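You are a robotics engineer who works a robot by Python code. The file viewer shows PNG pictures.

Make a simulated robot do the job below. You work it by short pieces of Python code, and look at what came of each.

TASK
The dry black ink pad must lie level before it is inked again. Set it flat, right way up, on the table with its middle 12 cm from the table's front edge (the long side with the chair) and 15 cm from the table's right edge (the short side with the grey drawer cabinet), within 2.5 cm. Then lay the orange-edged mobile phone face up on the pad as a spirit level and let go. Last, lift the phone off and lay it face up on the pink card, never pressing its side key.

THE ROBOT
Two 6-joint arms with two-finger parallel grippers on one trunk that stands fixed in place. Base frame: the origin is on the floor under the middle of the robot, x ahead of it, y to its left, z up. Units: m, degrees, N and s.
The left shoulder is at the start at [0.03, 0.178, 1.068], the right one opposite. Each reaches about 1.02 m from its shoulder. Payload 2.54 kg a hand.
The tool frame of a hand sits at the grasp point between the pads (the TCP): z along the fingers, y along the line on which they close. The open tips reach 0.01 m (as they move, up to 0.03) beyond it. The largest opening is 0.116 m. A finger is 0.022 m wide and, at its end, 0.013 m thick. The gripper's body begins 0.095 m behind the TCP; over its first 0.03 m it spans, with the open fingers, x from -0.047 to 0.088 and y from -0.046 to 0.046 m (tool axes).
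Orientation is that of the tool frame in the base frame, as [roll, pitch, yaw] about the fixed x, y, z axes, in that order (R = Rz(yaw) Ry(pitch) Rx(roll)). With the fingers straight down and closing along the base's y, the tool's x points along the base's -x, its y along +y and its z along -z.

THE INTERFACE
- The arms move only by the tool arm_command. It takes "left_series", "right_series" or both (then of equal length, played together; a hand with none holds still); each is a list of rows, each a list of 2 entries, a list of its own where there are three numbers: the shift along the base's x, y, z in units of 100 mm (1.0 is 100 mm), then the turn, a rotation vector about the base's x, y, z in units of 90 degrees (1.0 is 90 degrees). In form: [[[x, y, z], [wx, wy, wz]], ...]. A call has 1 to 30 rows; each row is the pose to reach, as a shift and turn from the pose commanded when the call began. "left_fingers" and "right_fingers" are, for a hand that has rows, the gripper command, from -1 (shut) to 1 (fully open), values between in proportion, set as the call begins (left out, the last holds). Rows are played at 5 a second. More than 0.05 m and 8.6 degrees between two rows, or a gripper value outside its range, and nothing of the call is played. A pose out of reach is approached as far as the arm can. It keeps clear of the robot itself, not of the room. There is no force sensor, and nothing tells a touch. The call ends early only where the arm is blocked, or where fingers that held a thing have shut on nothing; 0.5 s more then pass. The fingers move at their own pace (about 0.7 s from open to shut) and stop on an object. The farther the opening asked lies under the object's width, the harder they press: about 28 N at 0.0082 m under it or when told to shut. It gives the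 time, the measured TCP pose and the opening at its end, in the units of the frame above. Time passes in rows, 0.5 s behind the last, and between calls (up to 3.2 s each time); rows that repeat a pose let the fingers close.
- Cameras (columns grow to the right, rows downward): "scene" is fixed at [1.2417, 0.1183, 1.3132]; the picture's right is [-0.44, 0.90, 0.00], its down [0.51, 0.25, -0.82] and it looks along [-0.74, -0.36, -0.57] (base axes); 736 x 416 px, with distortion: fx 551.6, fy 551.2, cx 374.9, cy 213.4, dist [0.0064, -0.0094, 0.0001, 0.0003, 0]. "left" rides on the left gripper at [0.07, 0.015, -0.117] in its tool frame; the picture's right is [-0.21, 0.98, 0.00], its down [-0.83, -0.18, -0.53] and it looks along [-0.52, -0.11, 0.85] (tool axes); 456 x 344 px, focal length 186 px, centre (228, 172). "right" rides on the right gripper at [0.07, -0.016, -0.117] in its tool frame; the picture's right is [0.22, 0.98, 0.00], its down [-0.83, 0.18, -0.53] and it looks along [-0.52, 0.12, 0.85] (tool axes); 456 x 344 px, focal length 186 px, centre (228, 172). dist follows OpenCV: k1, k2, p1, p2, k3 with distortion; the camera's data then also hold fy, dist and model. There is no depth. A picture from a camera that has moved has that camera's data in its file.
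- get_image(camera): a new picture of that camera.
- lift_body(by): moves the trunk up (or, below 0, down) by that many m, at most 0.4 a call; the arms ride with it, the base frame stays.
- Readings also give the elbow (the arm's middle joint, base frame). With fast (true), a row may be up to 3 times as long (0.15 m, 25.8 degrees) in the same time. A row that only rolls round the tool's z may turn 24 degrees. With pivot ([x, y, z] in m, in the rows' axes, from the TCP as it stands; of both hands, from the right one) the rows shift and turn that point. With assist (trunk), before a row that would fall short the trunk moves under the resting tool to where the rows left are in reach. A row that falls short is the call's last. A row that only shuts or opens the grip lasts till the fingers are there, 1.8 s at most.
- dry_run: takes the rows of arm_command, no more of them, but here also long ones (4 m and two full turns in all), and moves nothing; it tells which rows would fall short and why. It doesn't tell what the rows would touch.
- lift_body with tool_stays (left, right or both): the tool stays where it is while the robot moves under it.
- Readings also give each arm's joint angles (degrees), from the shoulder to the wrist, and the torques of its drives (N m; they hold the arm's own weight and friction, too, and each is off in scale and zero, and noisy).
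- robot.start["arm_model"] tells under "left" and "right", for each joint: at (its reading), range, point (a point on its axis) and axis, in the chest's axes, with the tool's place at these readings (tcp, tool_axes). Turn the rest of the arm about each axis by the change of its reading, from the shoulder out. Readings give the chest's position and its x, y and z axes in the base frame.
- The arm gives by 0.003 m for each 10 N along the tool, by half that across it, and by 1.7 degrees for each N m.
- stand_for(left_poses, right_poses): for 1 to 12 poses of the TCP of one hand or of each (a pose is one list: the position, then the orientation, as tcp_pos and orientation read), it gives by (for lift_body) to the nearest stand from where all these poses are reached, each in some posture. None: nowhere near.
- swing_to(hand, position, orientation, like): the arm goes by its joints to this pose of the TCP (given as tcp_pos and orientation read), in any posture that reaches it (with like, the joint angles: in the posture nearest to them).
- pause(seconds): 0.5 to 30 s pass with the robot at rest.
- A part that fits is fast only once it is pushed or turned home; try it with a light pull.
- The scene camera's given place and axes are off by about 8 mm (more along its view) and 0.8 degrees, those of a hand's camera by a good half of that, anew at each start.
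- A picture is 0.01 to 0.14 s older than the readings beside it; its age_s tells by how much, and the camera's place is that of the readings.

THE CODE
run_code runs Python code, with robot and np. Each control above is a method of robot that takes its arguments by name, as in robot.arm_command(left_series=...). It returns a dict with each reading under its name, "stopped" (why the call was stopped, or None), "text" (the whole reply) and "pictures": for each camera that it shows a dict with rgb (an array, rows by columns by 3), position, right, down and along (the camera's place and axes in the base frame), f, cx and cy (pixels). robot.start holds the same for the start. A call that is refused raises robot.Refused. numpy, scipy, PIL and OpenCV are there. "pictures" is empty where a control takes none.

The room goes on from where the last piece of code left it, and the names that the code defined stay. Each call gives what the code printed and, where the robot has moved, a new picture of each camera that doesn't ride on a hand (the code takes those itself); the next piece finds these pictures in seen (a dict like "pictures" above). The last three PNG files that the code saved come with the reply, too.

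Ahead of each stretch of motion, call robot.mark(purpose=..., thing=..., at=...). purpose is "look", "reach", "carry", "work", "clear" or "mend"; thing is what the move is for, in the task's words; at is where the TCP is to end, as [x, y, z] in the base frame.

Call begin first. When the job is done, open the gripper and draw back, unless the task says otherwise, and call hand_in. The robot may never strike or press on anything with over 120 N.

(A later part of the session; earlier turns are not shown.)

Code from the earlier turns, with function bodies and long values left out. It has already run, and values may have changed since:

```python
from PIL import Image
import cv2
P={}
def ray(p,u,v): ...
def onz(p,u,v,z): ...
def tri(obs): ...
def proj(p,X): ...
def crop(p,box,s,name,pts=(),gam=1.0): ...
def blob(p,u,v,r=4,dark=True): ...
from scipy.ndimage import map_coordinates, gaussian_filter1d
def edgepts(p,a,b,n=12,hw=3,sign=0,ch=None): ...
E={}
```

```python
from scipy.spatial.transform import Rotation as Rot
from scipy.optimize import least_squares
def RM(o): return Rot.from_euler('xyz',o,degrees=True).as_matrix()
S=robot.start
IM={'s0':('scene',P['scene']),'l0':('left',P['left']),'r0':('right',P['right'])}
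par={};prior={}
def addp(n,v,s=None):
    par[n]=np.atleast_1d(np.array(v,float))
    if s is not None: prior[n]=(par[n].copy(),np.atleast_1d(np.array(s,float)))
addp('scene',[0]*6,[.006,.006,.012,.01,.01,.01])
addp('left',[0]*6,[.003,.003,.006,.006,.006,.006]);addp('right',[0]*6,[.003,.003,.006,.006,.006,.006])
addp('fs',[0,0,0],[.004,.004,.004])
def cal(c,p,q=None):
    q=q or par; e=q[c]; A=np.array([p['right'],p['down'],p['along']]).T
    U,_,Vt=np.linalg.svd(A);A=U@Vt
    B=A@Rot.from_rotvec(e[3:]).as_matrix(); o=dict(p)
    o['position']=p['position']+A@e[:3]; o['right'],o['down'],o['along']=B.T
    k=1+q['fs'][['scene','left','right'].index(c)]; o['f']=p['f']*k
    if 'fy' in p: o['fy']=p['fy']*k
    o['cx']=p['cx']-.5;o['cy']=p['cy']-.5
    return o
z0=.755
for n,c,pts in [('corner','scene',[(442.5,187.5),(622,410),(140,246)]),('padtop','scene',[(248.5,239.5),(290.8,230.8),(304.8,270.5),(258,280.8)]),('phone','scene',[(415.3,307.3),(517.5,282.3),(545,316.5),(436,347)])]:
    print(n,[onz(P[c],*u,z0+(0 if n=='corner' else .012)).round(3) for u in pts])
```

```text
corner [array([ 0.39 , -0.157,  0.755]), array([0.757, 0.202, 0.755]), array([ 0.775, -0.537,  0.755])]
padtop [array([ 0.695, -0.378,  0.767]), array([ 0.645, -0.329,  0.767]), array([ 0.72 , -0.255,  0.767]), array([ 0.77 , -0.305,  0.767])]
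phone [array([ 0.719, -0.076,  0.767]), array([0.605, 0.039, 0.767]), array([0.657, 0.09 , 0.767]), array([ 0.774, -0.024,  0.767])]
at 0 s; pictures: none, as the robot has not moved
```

```python
addp('table',[.39,-.165,.755,44.5])
addp('card',[.89,-.265,-14,.127,.076])
addp('pad0',[.707,-.325,45]); addp('padd',[.105,.07,.015,.074,.006]) # length,width,height, lid reach, lid height
addp('ph0',[.69,0,135]); addp('phd',[.163,.075,.009])
addp('scr',[.0125,.066,-.015,.067,-.037,.068,-.06])
addp('ic',np.zeros(14))
def d2(a): a=np.radians(a); return np.array([np.cos(a),np.sin(a),0])
def loc(x,y,a,u,v,z): return np.array([x,y,z])+u*d2(a)+v*d2(a+90)
def cardp(i,j): return lambda q: loc(*q['card'][:3],i*q['card'][3]/2,j*q['card'][4]/2,q['table'][2]+.0004)
def padp(n,i,j,k): return lambda q: loc(*q[n],i*q['padd'][0]/2,j*q['padd'][1]/2,q['table'][2]+k*q['padd'][2])
def lidp(n,i,k): return lambda q: loc(*q[n],i*q['padd'][0]/2,-q['padd'][1]/2-q['padd'][3],q['table'][2]+k*q['padd'][4])
def php(n,i,j,on=0): return lambda q: loc(*q[n],i*q['phd'][0]/2,j*q['phd'][1]/2,q['table'][2]+q['phd'][2]+on*q['padd'][2])
def icp(n,i,on=0): return lambda q: loc(*q[n],q['ic'][2*i],q['ic'][2*i+1],q['table'][2]+q['phd'][2]+on*q['padd'][2])
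def scrp(r,h,sx,sy,k):
    T=np.array(r[h+'_tcp_pos']);R=RM(r[h+'_orientation'])
    return lambda q: T+R@np.array([sx*q['scr'][0],sy*q['scr'][1+2*k],q['scr'][2+2*k]])
OB=[];LN=[]
def ob(im,f,uv,s=.5): OB.append((im,f,np.array(uv,float),s))
tf=(lambda q:q['table'][:3],lambda q:q['table'][:3]+.3*d2(q['table'][3]))
tr=(lambda q:q['table'][:3],lambda q:q['table'][:3]+.3*d2(q['table'][3]-90))
for (c,e),v in E.items(): LN.append((c[0]+'0',*(tf if e=='front' else tr),v,.6))
for im,pts in [('s0',[(254,316.3),(292.2,342.2),(215.5,406.5),(177.3,374.3)]),('l0',[(141,262.7),(168.2,262.7),(174.7,286.3),(150.7,286.5)]),('r0',[(210.2,236),(232.8,243.1),(216.6,265.4),(195.3,259.8)])]:
    for ij,uv in zip([(-1,-1),(-1,1),(1,1),(1,-1)],pts): ob(im,cardp(*ij),uv,.4)
for ijk,uv in [((-1,-1,1),(248.3,239.5)),((-1,1,1),(290.8,230.8)),((1,1,1),(304.8,270.5)),((1,-1,1),(258,280.8)),((1,1,0),(305.7,278.2)),((1,-1,0),(259.7,288.7))]: ob('s0',padp('pad0',*ijk),uv,.6)
ob('s0',lidp('pad0',-1,1),(203.5,252.2),.6);ob('s0',lidp('pad0',1,1),(209,296.2),.6);ob('s0',lidp('pad0',1,0),(210,299.7),.6)
for ijk,uv in [((-1,1,0),(199.8,186.6)),((1,1,0),(223.6,213)),((1,1,1),(223.6,216.8)),((1,-1,1),(202.8,226.6))]: ob('r0',padp('pad0',*ijk),uv,.6)
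ob('r0',lidp('pad0',1,1),(183.2,234),.6);ob('r0',lidp('pad0',-1,1),(157.2,211.2),.6)
for im,pts in [('s0',[(415.3,307.3),(517.5,282.3),(545,316.5),(436,347)]),('l0',[(197.3,228.8),(236,180.3),(266.2,196.6),(225,239.8)])]:
    for ij,uv in zip([(-1,1),(1,1),(1,-1),(-1,-1)],pts): ob(im,php('ph0',*ij),uv,.8)
# icons: prev,next,play,slider dot,pale dot,red dot,camera hole
for im,pts in [('s0',[(447.2,309.6),(459,329.3),(453,319.2),(464.6,312.7),(492.3,295.5),(502.7,304.5),(524,300.5)]),('l0',[(213,221.3),(227.6,227.4),(220.3,224.3),(222.8,218),(228.7,199.6),(238.4,202.2),(248.6,192.7)]),('r0',[(303.8,221.7),(308.7,229.7),(306.2,225.6),(313,221.7)])]:
    for i,uv in enumerate(pts): ob(im,icp('ph0',i),uv,.35)
for h,sy,pts in [('left',-1,[(518.6,117.2),(520.4,102),(522.3,86.6)]),('left',1,[(619.8,135.8),(624.6,120.1),(629.5,104)]),('right',-1,[(316.8,33.3),(315.4,18.7),(314,3.9)]),('right',1,[(392.3,44.5),(392.7,29.3),(393.1,13.8)])]:
    for k,uv in enumerate(pts): ob('s0',scrp(S,h,-1,sy,k),uv,.5)
for im,h,sy,pts in [('l0','left',-1,[(122.6,193.8),(101,222),(69.3,264.5)]),('l0','left',1,[(347.2,151.8),(377,174.6),(425.3,211.2)]),('r0','right',-1,[(102.8,142.5),(68.7,164.7)]),('r0','right',1,[(343.9,189),(371.2,217.5),(411.3,261.3)])]:
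    for k,uv in enumerate(pts): ob(im,scrp(S,h,1,sy,k),uv,.7)
def solve(show=True):
    names=list(par);idx=np.cumsum([0]+[len(par[n]) for n in names])
    un=lambda x:{n:x[idx[i]:idx[i+1]] for i,n in enumerate(names)}
    def res(x):
        q=un(x);C={k:cal(c,p,q) for k,(c,p) in IM.items()};r=[]
        for im,f,uv,s in OB: r.append((proj(C[im],f(q))-uv)/s)
        for im,fa,fb,pts,s in LN:
            p=C[im];n=np.cross(fa(q)-p['position'],fb(q)-p['position']);n/=np.linalg.norm(n)
            r.append(np.array([ray(p,*u)[1]@n*p['f']/s for u in pts]))
        for n,(m,s) in prior.items(): r.append((q[n]-m)/s)
        return np.concatenate(r)
    o=least_squares(res,np.concatenate([par[n] for n in names]),x_scale='jac',loss='soft_l1',f_scale=2,max_nfev=40)
    par.update(un(o.x)); sd=un(np.sqrt(np.diag(np.linalg.pinv(o.jac.T@o.jac))))
    np.set_printoptions(suppress=True,precision=4,linewidth=150)
    print('rms',np.sqrt((o.fun**2).mean()),'max',np.abs(o.fun).max())
    for i,ob_ in enumerate(OB):
        if np.abs(o.fun[2*i:2*i+2]).max()>2.5: print('  big',ob_[0],ob_[2],o.fun[2*i:2*i+2]*ob_[3])
    if show:
        for n in names: print(n,par[n],'+-',sd[n])
solve()
```

```text
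rms 0.4355065994588716 max 2.0183437672089646
scene [-0.0025 -0.0068 -0.0021 -0.0024 -0.014   0.0034] +- [0.0025 0.003  0.0038 0.0017 0.0026 0.0012]
left [-0.0041 -0.0027 -0.0013  0.0018  0.0105  0.0033] +- [0.0005 0.0018 0.0031 0.002  0.002  0.0016]
right [ 0.0005  0.0022  0.0075  0.0121  0.0079 -0.0012] +- [0.0006 0.0018 0.003  0.002  0.0028 0.0016]
fs [0.0021 0.0014 0.0028] +- [0.0038 0.0031 0.0028]
table [ 0.3881 -0.1764  0.7527 45.0359] +- [0.0009 0.0007 0.0033 0.1099]
card [  0.8938  -0.2676 -12.1032   0.1275   0.0765] +- [0.0009 0.0012 0.2371 0.0006 0.0006]
pad0 [ 0.7102 -0.3327 45.2115] +- [0.0008 0.0011 0.2869]
padd [0.1062 0.0701 0.0156 0.0725 0.0074] +- [0.001  0.0007 0.0007 0.0007 0.0009]
ph0 [  0.6842  -0.0074 135.1159] +- [0.0009 0.0007 0.3906]
phd [0.1632 0.0752 0.0091] +- [0.0012 0.0012 0.0004]
scr [ 0.0125  0.0703 -0.021   0.071  -0.045   0.0715 -0.0688] +- [0.0012 0.0003 0.0033 0.0003 0.0033 0.0003 0.0033]
ic [-0.0405  0.0191 -0.0406 -0.0199 -0.0405 -0.0002 -0.0198  0.0057  0.033   0.0239  0.038   0.0027  0.0705 -0.0002] +- [0.0007 0.0008 0.0007 0.0008 0.0007 0.0008 0.0007 0.0008 0.0008 0.0008 0.0008 0.0008 0.0008 0.0009]
at 0 s; pictures: none, as the robot has not moved
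```

```python
def CC(k): return cal(*IM[k])
def ortho(p,z,x0,x1,y0,y1,res=.001):
    xs=np.arange(x1,x0,-res);ys=np.arange(y1,y0,-res);X,Y=np.meshgrid(xs,ys,indexing='ij')
    W=np.stack([X,Y,np.full_like(X,z)],-1);uv=proj(p,W).astype(np.float32)
    return cv2.remap(p['rgb'],uv[0],uv[1],cv2.INTER_CUBIC)
zt=par['table'][2]
tgt=par['table'][:3]+.15*d2(par['table'][3])+.12*d2(par['table'][3]-90);print('target',tgt)
ims=[]
for k in ['s0','l0','r0']:
    a=ortho(CC(k),zt,.35,1.1,-.45,.12).copy()
    cv2.circle(a,(int((.12-tgt[1])*1000),int((1.1-tgt[0])*1000)),25,(0,255,0),1);ims.append(a)
Image.fromarray(np.hstack(ims)).save('a.png')
def side(p,n,j,on=0,res=.00015):
    us=np.arange(-.09,.09,res);zs=np.arange(.016,-.007,-res);Z,U=np.meshgrid(zs,us,indexing='ij')
    x,y,a=par[n];W=np.array([x,y,par['table'][2]+on*par['padd'][2]])+U[...,None]*d2(a)+j*par['phd'][1]/2*d2(a+90)+Z[...,None]*np.array([0,0,1])
    uv=proj(p,W).astype(np.float32);o=cv2.remap(p['rgb'],uv[0],uv[1],cv2.INTER_CUBIC).copy()
    for u in range(-80,81,10):
        c=int((u/1000+.09)/res);cv2.line(o,(c,0),(c,8),(0,255,0));cv2.putText(o,str(u),(c-10,22),0,.4,(0,255,0))
    return o
Image.fromarray(np.vstack([side(CC('s0'),'ph0',-1),side(CC('l0'),'ph0',1),side(CC('r0'),'ph0',1)])).save('b.png')
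def Rtool(yaw,tilt): # fingers lean out toward heading yaw by tilt
    return (Rot.from_euler('z',yaw,degrees=True)*Rot.from_euler('y',-tilt,degrees=True)).as_matrix()@np.diag([-1.,1,-1])
def eul(R): return list(Rot.from_matrix(R).as_euler('xyz',degrees=True))
for t in [0,15,20,25,30,35,40]:
    for s in [.012,-.012]:
        R=Rtool(-12,t); corner=loc(*par['card'][:3],s,0,zt+.002); T=corner-R@np.array([.011,0,.025])
        r=robot.stand_for(right_poses=[list(T)+eul(R)]);print(t,s,T,r['text'][:150])
```

```text
target [ 0.579  -0.1551  0.7527]
0 0.012 [ 0.9162 -0.2724  0.7797] by: None
0 -0.012 [ 0.8928 -0.2674  0.7797] by: None
15 0.012 [ 0.9095 -0.271   0.7817] by: None
15 -0.012 [ 0.8861 -0.2659  0.7817] by: None
20 0.012 [ 0.9072 -0.2705  0.7819] by: None
20 -0.012 [ 0.8838 -0.2654  0.7819] by: None
25 0.012 [ 0.9049 -0.27    0.782 ] by: None
25 -0.012 [ 0.8814 -0.265   0.782 ] by: None
30 0.012 [ 0.9026 -0.2695  0.7818] by: None
30 -0.012 [ 0.8791 -0.2645  0.7818] by: 0.0
35 0.012 [ 0.9003 -0.269   0.7815] by: -0.1
35 -0.012 [ 0.8768 -0.264   0.7815] by: 0.0
40 0.012 [ 0.898  -0.2685  0.7809] by: -0.1
40 -0.012 [ 0.8745 -0.2635  0.7809] by: -0.1
at 0 s; pictures: scene, a.png, b.png
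```

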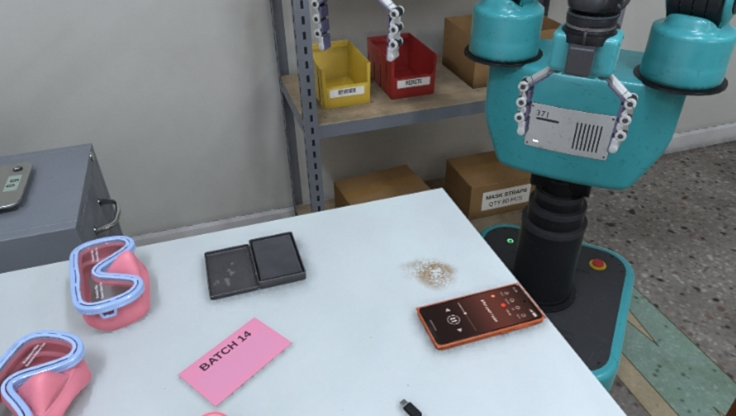

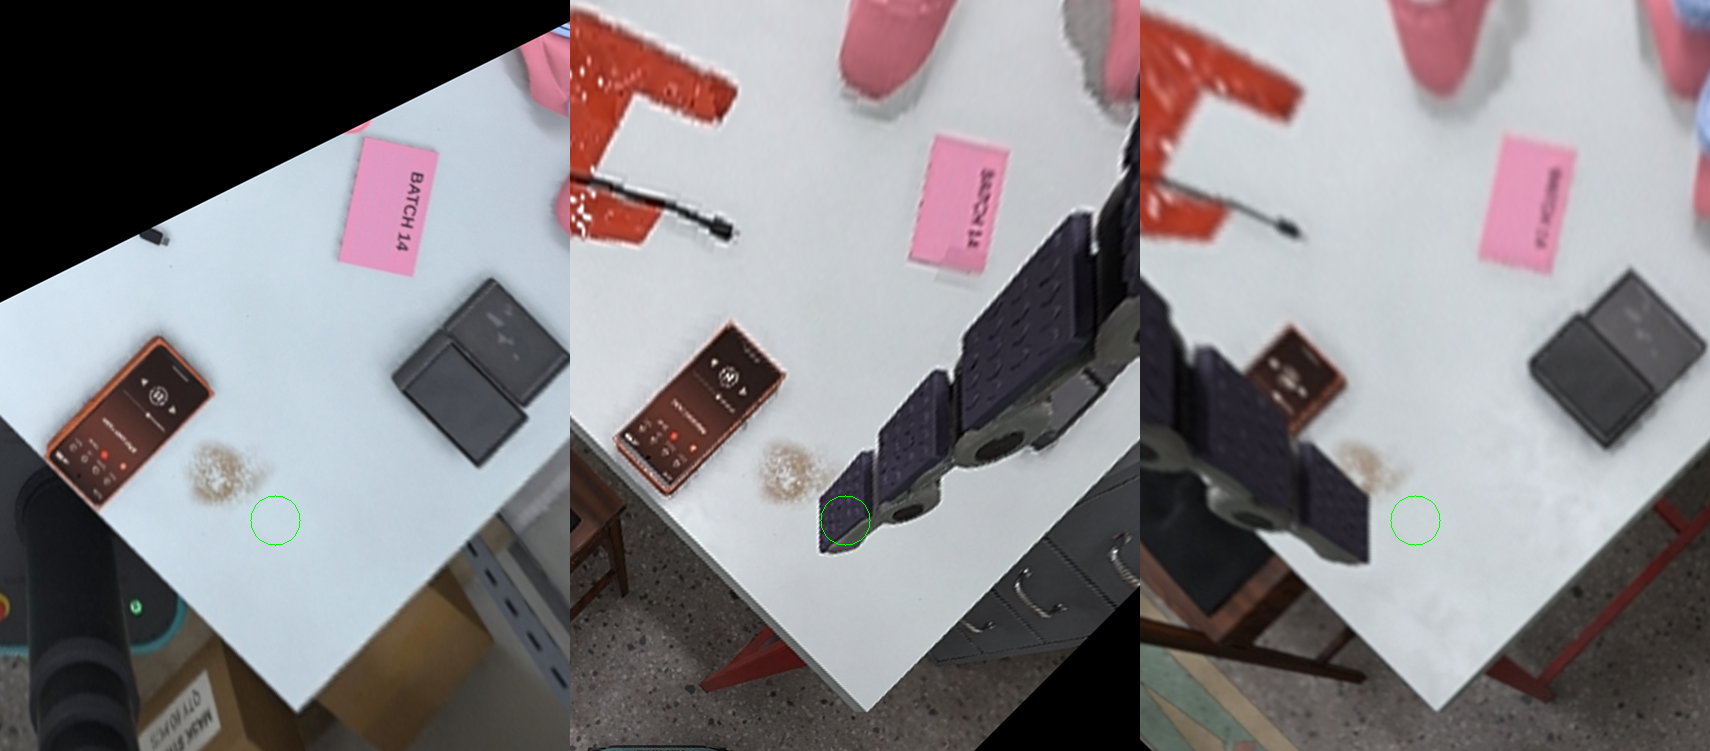

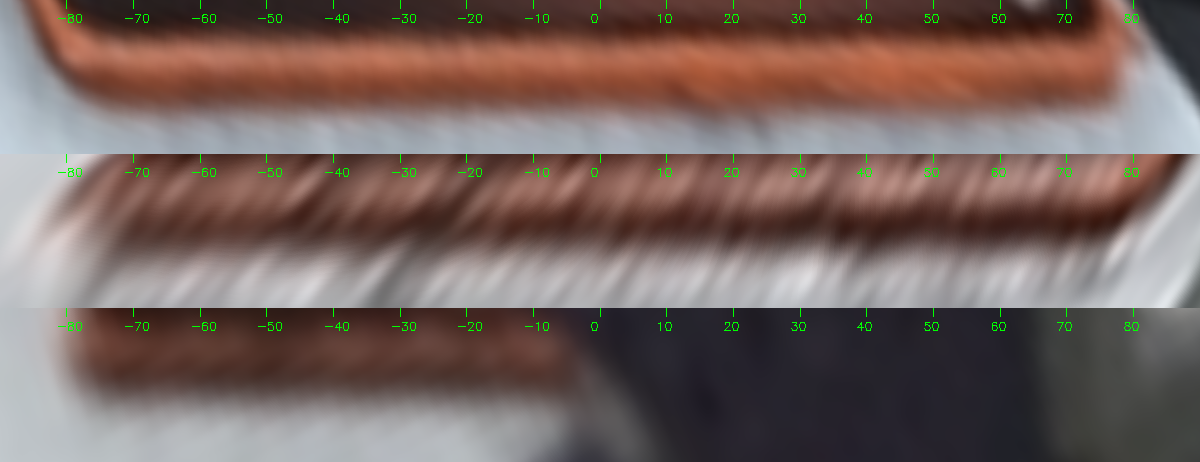

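```python
for t in [28,30,32,35,38]:
    row=[]
    for s in [.004,.012,.02,.03]:
        R=Rtool(-12,t); corner=loc(*par['card'][:3],s,0,zt+.002); T=corner-R@np.array([.011,0,.025])
        row.append(''.join('Y' if robot.stand_for(right_poses=[list(T+[0,0,dz])+eul(R)])['by']==0 else '.' for dz in [0,.03,.06,.09,.12,.15]))
    print(t,row)
print('chair post foot',onz(CC('l0'),297,68,0),onz(CC('r0'),338,117,0))
print('seat corner',tri([(CC('l0'),336,83),(CC('r0'),389,148)]))
for z in [.6,.7,.8,.9]: print(z,onz(CC('l0'),455,100,z),onz(CC('r0'),455,182,z))
print('pad corners on fingers')
for im,h,pts in [('l0','left',[(152.8,170.4,-1),(164.5,191.7,-1),(307.7,141,1),(307.5,166,1)]),('r0','right',[(309.3,165.5,1),(297.2,188.5,1),(146,133,-1),(146,158,-1)])]:
    T=np.array(S[h+'_tcp_pos']);R=RM(S[h+'_orientation'])
    for u,v,sy in pts:
        o,d=ray(CC(im),u,v);o=R.T@(o-T);d=R.T@d;print(h,o+d*(sy*.058-o[1])/d[1])
```

```text
28 ['......', '......', '......', '......']
30 ['......', '......', '......', '......']
32 ['..YY..', '......', '......', '......']
35 ['YYYYYY', '.YYYYY', '......', '......']
38 ['YYYYYY', 'YYYYYY', 'YYYYYY', '......']
chair post foot [0.5219 0.3868 0.    ] [0.5224 0.3824 0.    ]
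seat corner (array([0.5307, 0.3585, 0.4472]), [0.0017, 0.0017])
0.6 [0.5967 0.5636 0.6   ] [0.5555 0.5095 0.6   ]
0.7 [0.5522 0.4517 0.7   ] [0.5201 0.3473 0.7   ]
0.8 [0.5076 0.3398 0.8   ] [0.4847 0.1851 0.8   ]
0.9 [0.4631 0.228  0.9   ] [0.4494 0.023  0.9   ]
pad corners on fingers
left [ 0.0126 -0.058   0.004 ]
left [-0.0094 -0.058   0.0051]
left [0.0105 0.058  0.0059]
left [-0.0104  0.058   0.0057]
right [0.0117 0.058  0.0045]
right [-0.0097  0.058   0.0045]
right [ 0.0104 -0.058   0.006 ]
right [-0.0085 -0.058   0.0058]
at 0 s; pictures: scene
```

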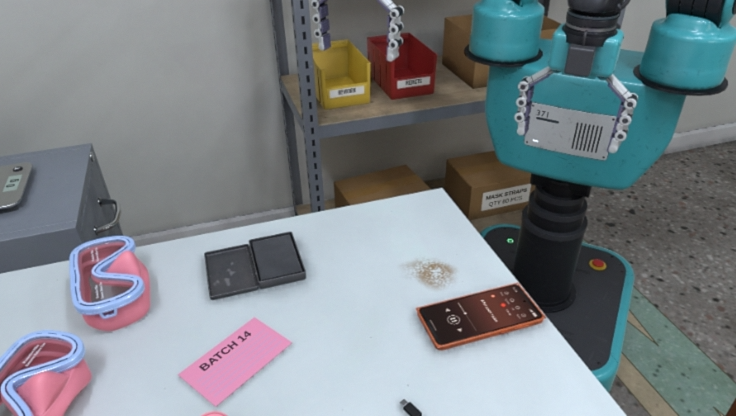

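```python
from scipy.spatial.transform import Slerp
CMD={h:(np.array(S[h+'_tcp_pos']),RM(S[h+'_orientation'])) for h in ['left','right']}
LAST=S
def plan(h,ctrl,R=None,n=None,step=.04,rspan=(0,1)):
    # Bezier path through control points, eased at both ends
    T0,R0=CMD[h];R=R0 if R is None else R
    C=np.array([T0]+[np.array(c,float) for c in ctrl]);t=np.linspace(0,1,400)[:,None,None];B=np.repeat(C[None],400,0)
    while B.shape[1]>1: B=B[:,:-1]*(1-t)+B[:,1:]*t
    B=B[:,0];L=np.r_[0,np.cumsum(np.linalg.norm(np.diff(B,axis=0),axis=1))]
    w=Rot.from_matrix(R@R0.T).as_rotvec();ang=np.degrees(np.linalg.norm(w))
    if n is None: n=int(max(2,np.ceil(1.3*L[-1]/step),np.ceil(1.3*ang/(rspan[1]-rspan[0])/7.5)))
    out=[]
    for u in np.arange(1,n+1)/n:
        e=.4*u+.6*(3*u*u-2*u**3);k=np.clip((e-rspan[0])/(rspan[1]-rspan[0]),0,1)
        out.append((np.array([np.interp(e*L[-1],L,B[:,i]) for i in range(3)]),Rot.from_rotvec(w*k).as_matrix()@R0))
    return out
def rows(h,path):
    T0,R0=CMD[h]
    return [[[float(x) for x in (T-T0)*10],[float(x) for x in Rot.from_matrix(R@R0.T).as_rotvec()/(np.pi/2)]] for T,R in path]
def dry(**paths): print(robot.dry_run(**{h+'_series':rows(h,p) for h,p in paths.items()})['text'])
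def go(fing={},**paths):
    global LAST
    kw={h+'_series':rows(h,p) for h,p in paths.items()};kw.update({h+'_fingers':float(np.clip(o/.058-1,-1,1)) for h,o in fing.items()})
    r=robot.arm_command(**kw);LAST=r
    print('stopped',r['stopped'],'t',r['time_s'])
    for h,p in paths.items():
        CMD[h]=p[-1];print(h,'cmd',p[-1][0],np.round(eul(p[-1][1]),1),'is',r[h+'_tcp_pos'],r[h+'_orientation'],'open',r[h+'_opening'],'\n  q',r[h+'_joint angles'],'tau',r[h+'_joint torques'])
    if r['stopped']: print(r['text'])
    return r
def snap(c,k):
    r=robot.get_image(camera=c);IM[k]=(c,r['pictures'][c]);return r
gp=loc(*par['pad0'],0,-.018,zt)
pth=plan('right',[gp+[-.04,0,.19],gp+[0,0,.06]],Rtool(par['pad0'][2]-90,0))
dry(right=pth+[(gp+[0,0,.012],pth[-1][1])])
```

```text
every row is in reach
at 0 s; pictures: scene
```

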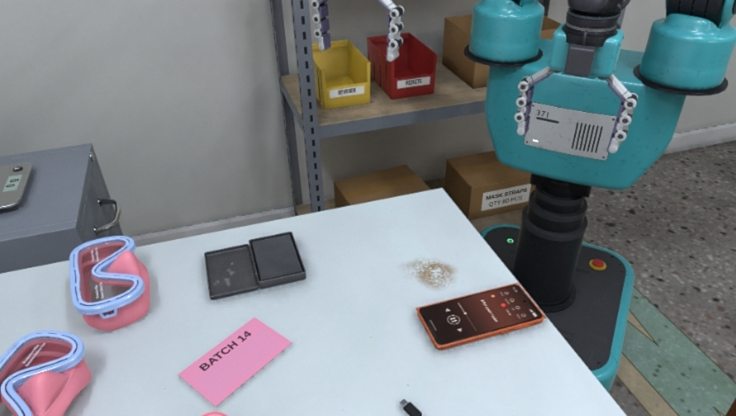

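```python
robot.mark(purpose='reach',thing='dry black ink pad',at=[float(x) for x in gp+[0,0,.014]])
r1=go(right=pth)
snap('right','r1');snap('scene','s1')
def padpts(n): return [padp(n,i,j,k)(par) for i in(-1,1) for j in(-1,1) for k in(0,1)]+[lidp(n,i,1)(par) for i in(-1,1)]
def scrpts(r,h,sx): return [scrp(r,h,sx,sy,k)(par) for sy in(-1,1) for k in range(3)]
crop(CC('r1'),(110,130,350,330),6,'a.png',[proj(CC('r1'),X) for X in padpts('pad0')],gam=.7)
crop(CC('s1'),(190,130,330,310),7,'b.png',[proj(CC('s1'),X) for X in padpts('pad0')+scrpts(r1,'right',-1)],gam=.8)
```

```text
stopped None t 3.7
right cmd [ 0.723  -0.3454  0.8127] [180.    0.  135.2] is [0.7238, -0.3452, 0.8147] [179.9, 0.1, 135.0] open 0.1159 
  q [13.5, 65.1, 0.0, 118.0, -0.1, 89.8, 31.3] tau [-0.67, -29.84, -0.06, -11.37, -0.11, -0.14, -0.02]
at 4 s; pictures: scene, a.png, b.png
```

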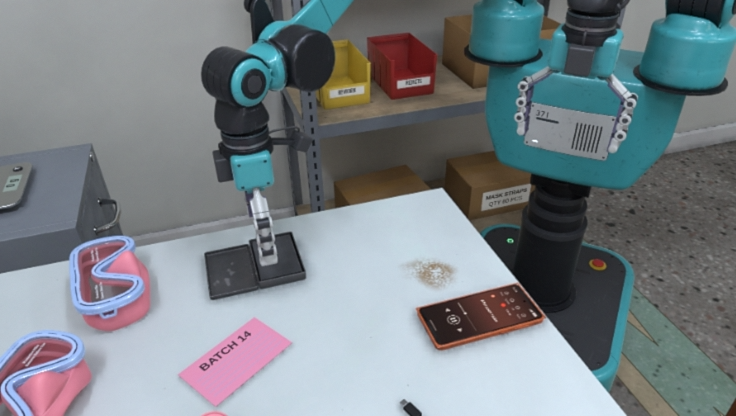

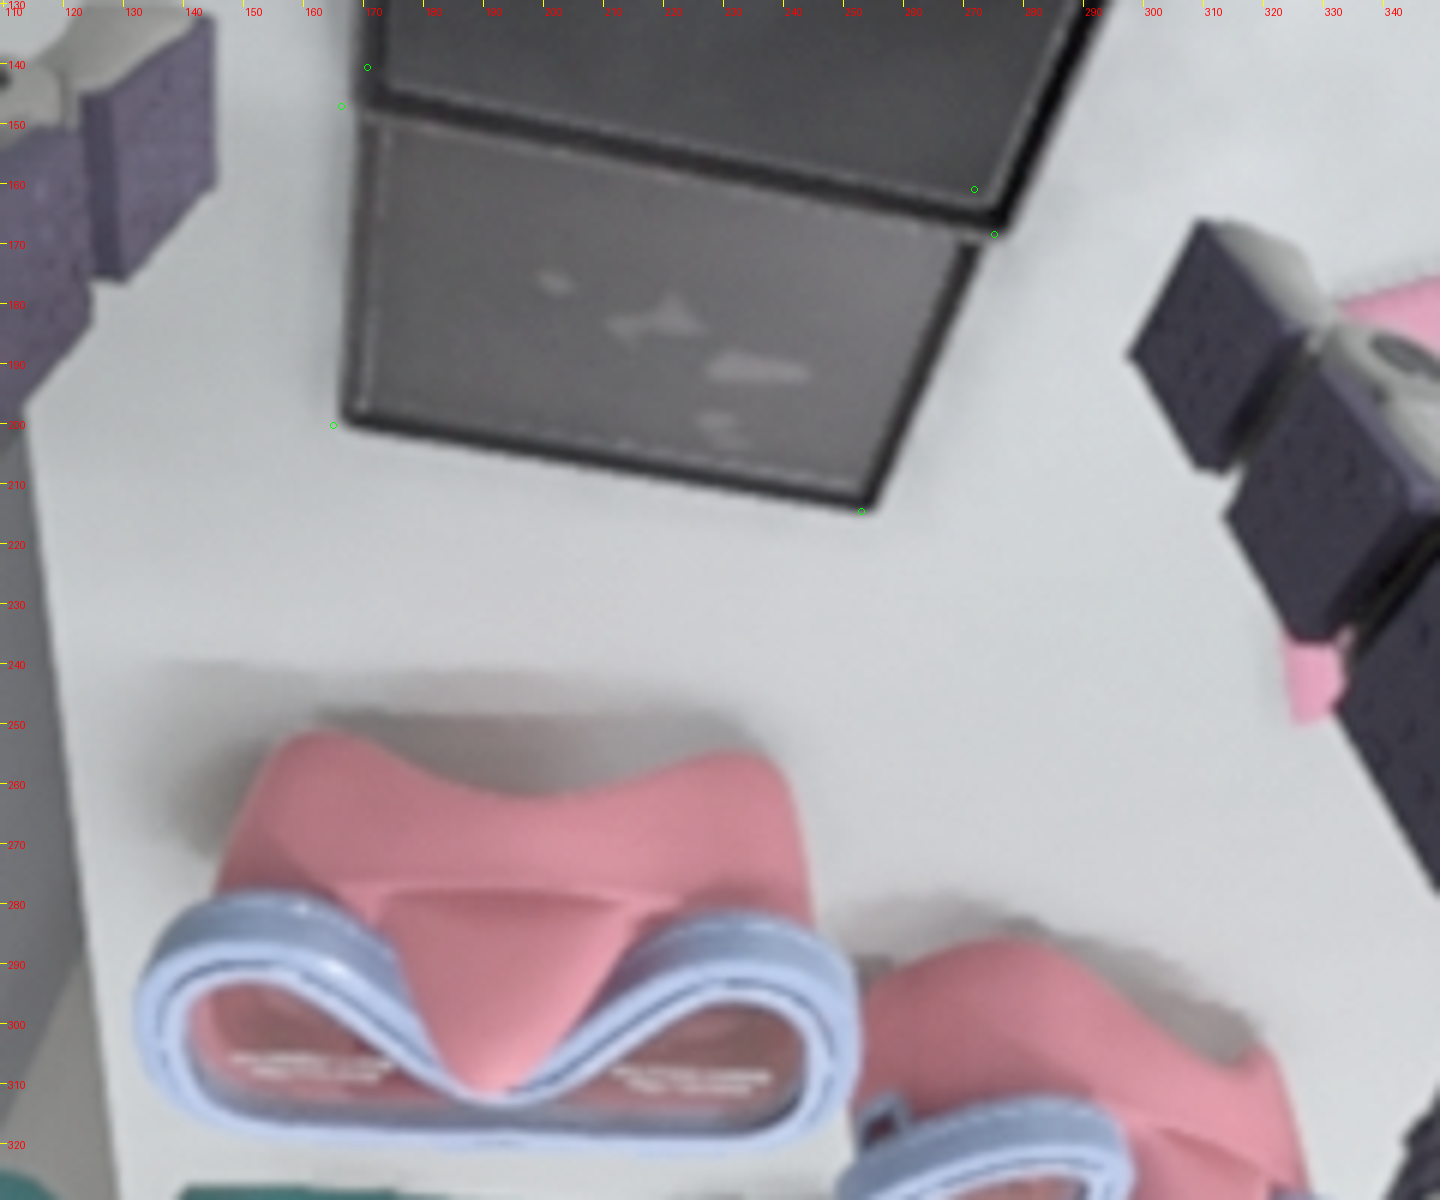

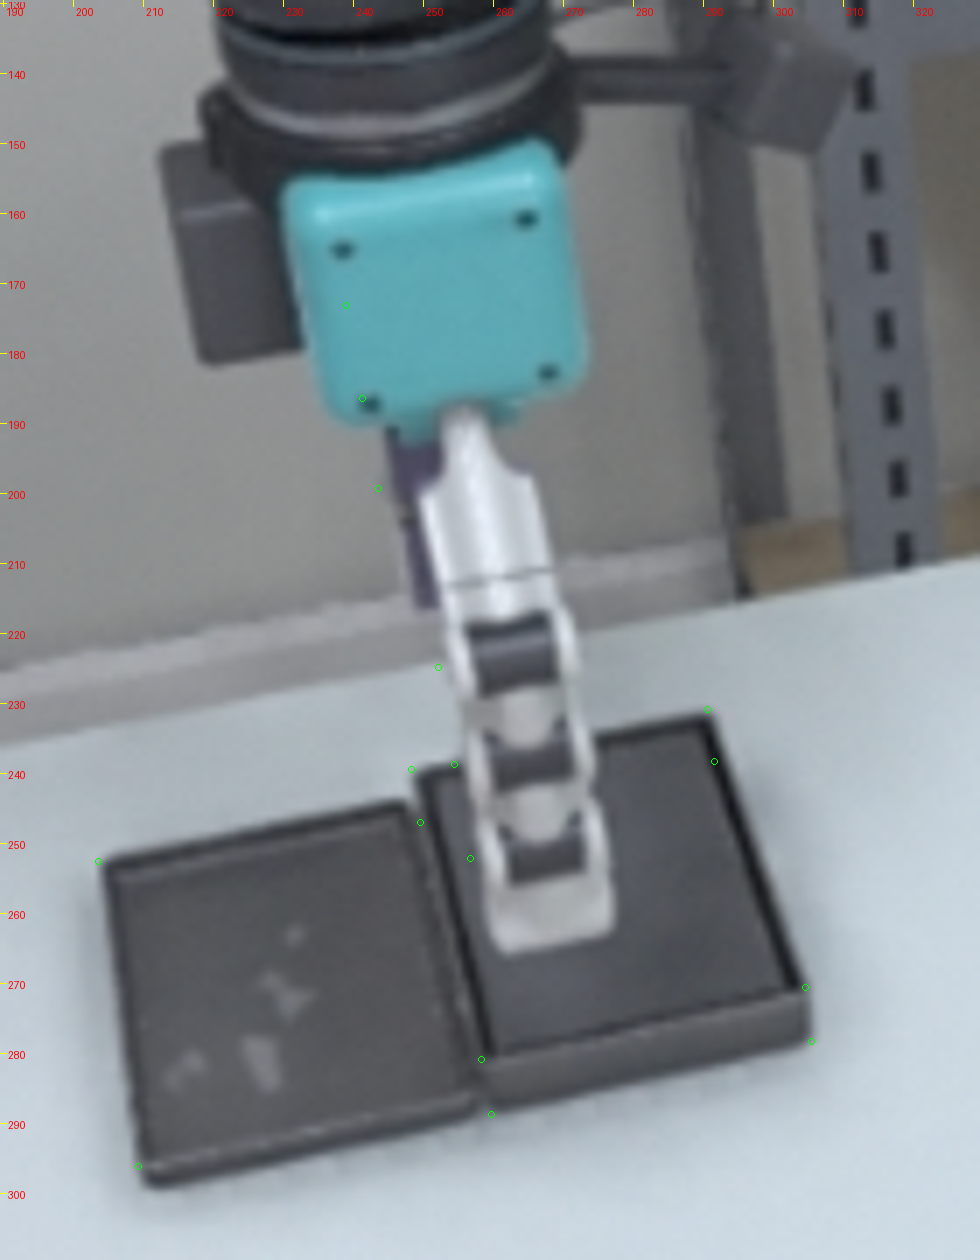

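```python
crop(CC('r1'),(130,10,350,230),6,'a.png',[proj(CC('r1'),X) for X in padpts('pad0')],gam=.6)
crop(CC('r1'),(0,0,456,344),3,'b.png',[proj(CC('r1'),par['table'][:3]+s*d2(par['table'][3]-90)) for s in np.arange(.2,.7,.03)])
print(r1['text'])
```

```text
time_s: 3.7
left_tcp_pos: [0.4651, 0.0356, 0.9444]
left_orientation: [179.8, -0.1, -179.9]
left_opening: 0.1159
left_joint angles: [-18.2, 17.7, 0.0, 130.8, -0.1, 89.9, 18.2]
left_joint torques: [1.27, -16.29, -0.38, -9.13, 0.14, 0.02, 0.18]
left_elbow: [0.1312, 0.1439, 1.4039]
right_tcp_pos: [0.7238, -0.3452, 0.8147]
right_orientation: [179.9, 0.1, 135.0]
right_opening: 0.1159
right_joint angles: [13.5, 65.1, 0.0, 118.0, -0.1, 89.8, 31.3]
right_joint torques: [-0.67, -29.84, -0.06, -11.37, -0.11, -0.14, -0.02]
right_elbow: [0.3422, -0.253, 1.2186]
right joints allow a turn about the tool's z of: [140.0, -200.0]
trunk travel left (down, up): [-0.116, 0.424]
chest position: [0.0043, -0.0015, 1.0673]
chest axes: [[1.0, 0.0, -0.0033], [0.0, 1.0, 0.0009], [0.0033, -0.0009, 1.0]]
at 4 s; pictures: a.png, b.png
```

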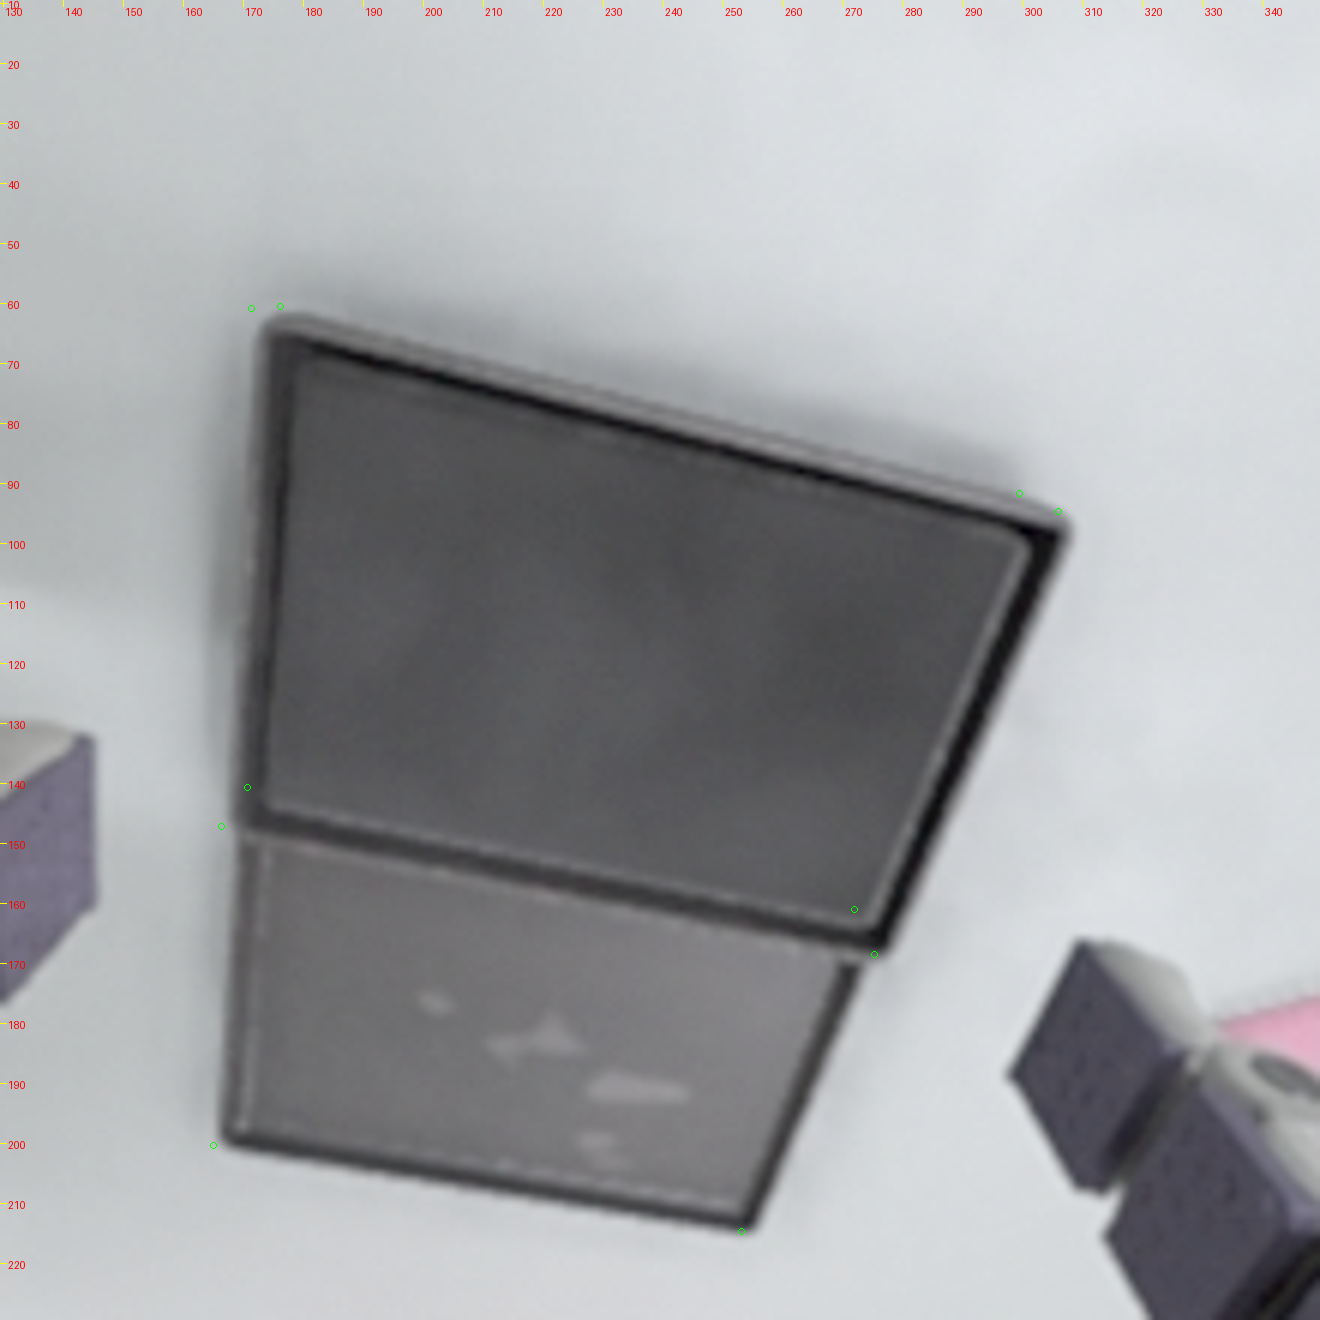

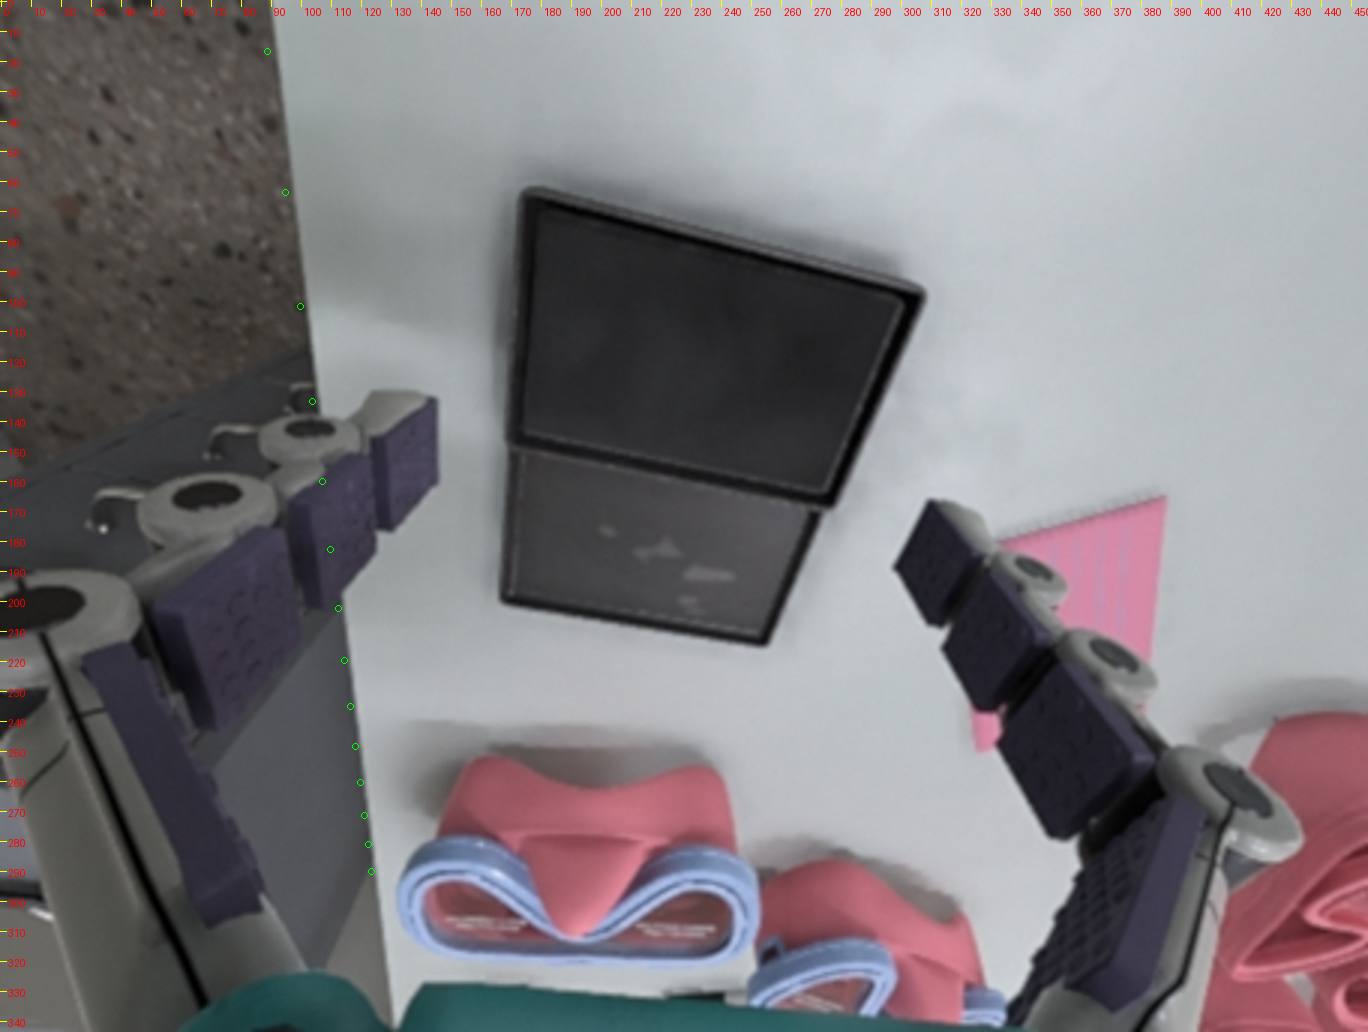

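```python
_cal0=cal
def cal(c,p,q=None):
    q=q or par;o=_cal0(c,p,q);k=p.get('key')
    if k and 'e_'+k in q:
        e=q['e_'+k];Rr=Rot.from_rotvec(e[3:]).as_matrix();o['position']=o['position']+e[:3]
        for a in('right','down','along'): o[a]=Rr@o[a]
    return o
def loose(k): IM[k][1]['key']=k;addp('e_'+k,[0]*6,[.0015]*3+[.003]*3)
loose('r1')
for ijk,uv in [((-1,1,1),(173,62.5)),((1,1,1),(308.7,96)),((1,-1,1),(277.3,169.3)),((-1,-1,1),(168.3,147.6))]: ob('r1',padp('pad0',*ijk),uv,.6)
ob('r1',lidp('pad0',1,1),(255.6,215),.6);ob('r1',lidp('pad0',-1,1),(166,200.2),.6)
ob('r1',cardp(-1,1),(388.5,164.7));ob('r1',cardp(1,-1),(324.8,250.7))
LN.append(('r1',*tr,np.vstack([edgepts(CC('r1'),(90.5,8),(104,122),5),edgepts(CC('r1'),(115,215),(129,330),5)]),.6))
solve()
def intool(k,r,h,X):
    e=par['e_'+k];Rr=Rot.from_rotvec(e[3:]).as_matrix();c=_cal0(*IM[k])['position']
    Xr=c+Rr.T@(X-c-e[:3]) # in the frame of the readings
    return Xr,RM(r[h+'_orientation']).T@(Xr-np.array(r[h+'_tcp_pos']))
print(intool('r1',r1,'right',loc(*par['pad0'],0,-.018,par['table'][2])))
```

```text
rms 0.45735356589224513 max 1.9312419937395324
scene [-0.0031 -0.0065 -0.003  -0.0022 -0.0133  0.0032] +- [0.0023 0.0029 0.0037 0.0016 0.0025 0.0011]
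left [-0.0042 -0.0028 -0.0015  0.0013  0.0106  0.003 ] +- [0.0004 0.0018 0.0029 0.002  0.0019 0.0015]
right [ 0.0006  0.0021  0.0074  0.0116  0.0075 -0.0016] +- [0.0004 0.0018 0.0029 0.0018 0.002  0.0016]
fs [0.0029 0.0018 0.003 ] +- [0.0039 0.0029 0.0026]
table [ 0.3883 -0.1765  0.7528 45.054 ] +- [0.0008 0.0006 0.0033 0.1045]
card [  0.8942  -0.2677 -12.1041   0.1274   0.0763] +- [0.0008 0.0009 0.2156 0.0005 0.0005]
pad0 [ 0.7101 -0.3329 45.262 ] +- [0.0007 0.0007 0.1928]
padd [0.1072 0.0699 0.0152 0.0723 0.007 ] +- [0.0006 0.0005 0.0006 0.0006 0.0007]
ph0 [  0.6844  -0.0074 135.1209] +- [0.0009 0.0007 0.389 ]
phd [0.1633 0.0753 0.009 ] +- [0.0012 0.0012 0.0004]
scr [ 0.0126  0.0703 -0.0211  0.071  -0.0451  0.0716 -0.0689] +- [0.0009 0.0003 0.0033 0.0003 0.0033 0.0003 0.0033]
ic [-0.0405  0.0191 -0.0406 -0.0199 -0.0405 -0.0001 -0.0198  0.0057  0.033   0.0239  0.038   0.0027  0.0705 -0.0002] +- [0.0007 0.0008 0.0007 0.0008 0.0007 0.0008 0.0007 0.0008 0.0008 0.0008 0.0008 0.0008 0.0008 0.0009]
e_r1 [-0.0013 -0.0007 -0.0004 -0.0028  0.0024  0.0006] +- [0.001  0.0011 0.0007 0.0027 0.0025 0.0019]
(array([ 0.7246, -0.3443,  0.7533]), array([0.0002, 0.001 , 0.0614]))
at 4 s; pictures: none, as the robot has not moved
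```

```python
Tg=CMD['right'][0]+.001*d2(45)+[0,0,-.047]
go(right=plan('right',[Tg],n=4))
r2=go({'right':.099},right=[CMD['right']])
snap('right','r2');snap('scene','s2')
crop(CC('r2'),(0,0,456,344),3,'a.png',[proj(CC('r2'),X) for X in padpts('pad0')],gam=.7)
crop(CC('s2'),(190,180,330,310),8,'b.png',[proj(CC('s2'),X) for X in padpts('pad0')],gam=.8)
```

```text
stopped None t 5.0
right cmd [ 0.7237 -0.3447  0.7657] [180.    0.  135.2] is [0.7242, -0.345, 0.7688] [179.9, 0.0, 135.0] open 0.1159 
  q [13.5, 70.1, 0.0, 121.6, -0.1, 89.8, 31.4] tau [0.06, -30.44, -0.13, -10.97, -0.11, -0.14, -0.08]
stopped None t 5.8
right cmd [ 0.7237 -0.3447  0.7657] [180.    0.  135.2] is [0.7241, -0.3451, 0.7693] [179.9, 0.0, 135.0] open 0.1097 
  q [13.5, 70.2, 0.0, 121.6, 0.0, 89.8, 31.4] tau [-0.11, -30.24, -0.1, -10.63, -0.05, -0.08, -0.08]
at 6 s; pictures: scene, a.png, b.png
```

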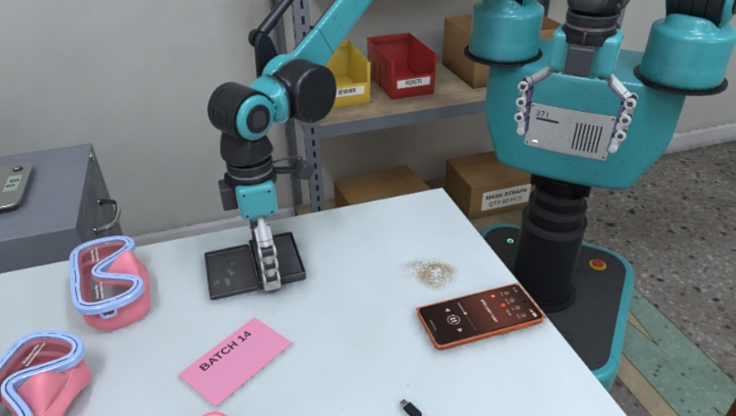

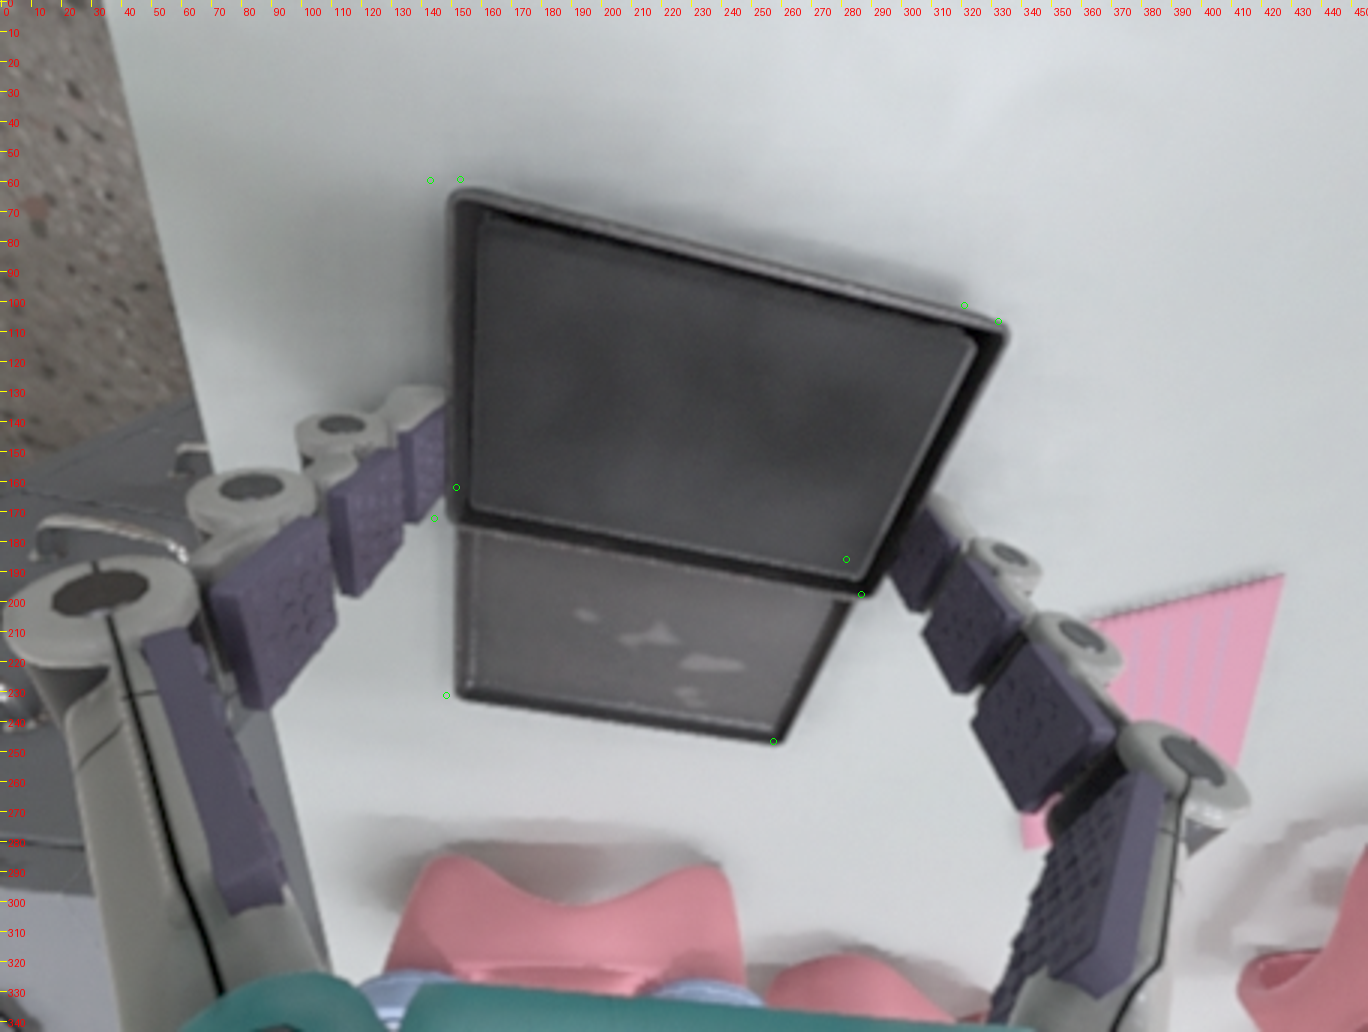

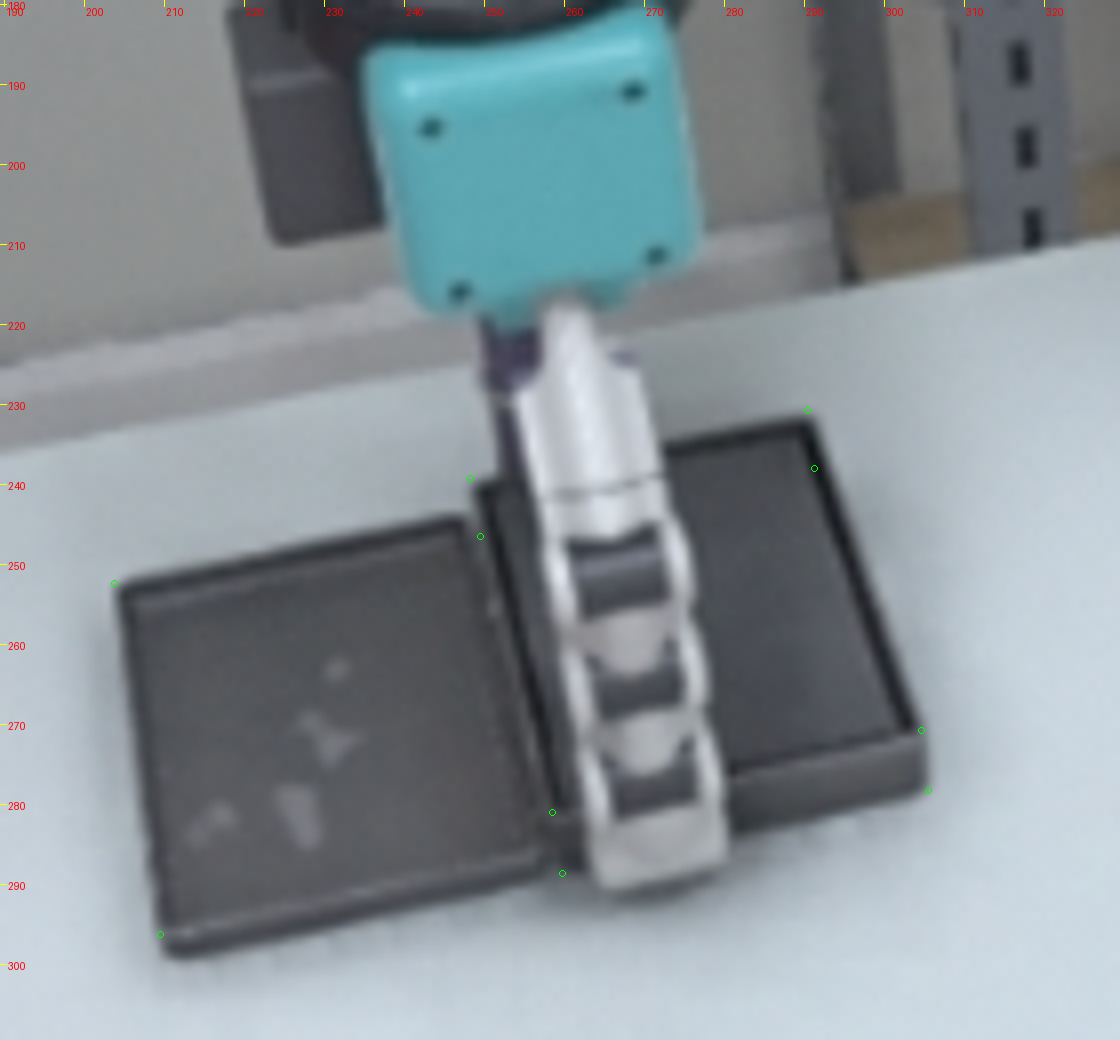

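```python
print(robot.get_image(camera='right')['text'])
tgt=par['table'][:3]+.15*d2(par['table'][3])+.12*d2(par['table'][3]-90);zt=par['table'][2]
gp=loc(*par['pad0'],0,-.018,zt)
Tp=Tg+(tgt-gp)
robot.mark(purpose='carry',thing='dry black ink pad',at=[float(x) for x in Tp])
r3=go(right=plan('right',[Tg+[0,0,.025],Tg+.06*(Tp-Tg)+[0,0,.035]],n=3))
snap('right','r3');snap('scene','s3')
crop(CC('r3'),(0,0,456,344),3,'a.png',gam=.7)
crop(CC('s3'),(190,180,330,310),8,'b.png',gam=.8)
```

```text
taken
stopped None t 6.9
right cmd [ 0.715  -0.3333  0.8007] [180.    0.  135.2] is [0.7131, -0.3333, 0.8032] [-180.0, 0.0, 135.0] open 0.1097 
  q [12.7, 64.2, 0.0, 121.2, -0.1, 89.8, 32.1] tau [-0.4, -28.72, 0.04, -11.6, -0.01, -0.07, -0.04]
at 7 s; pictures: scene, a.png, b.png
```

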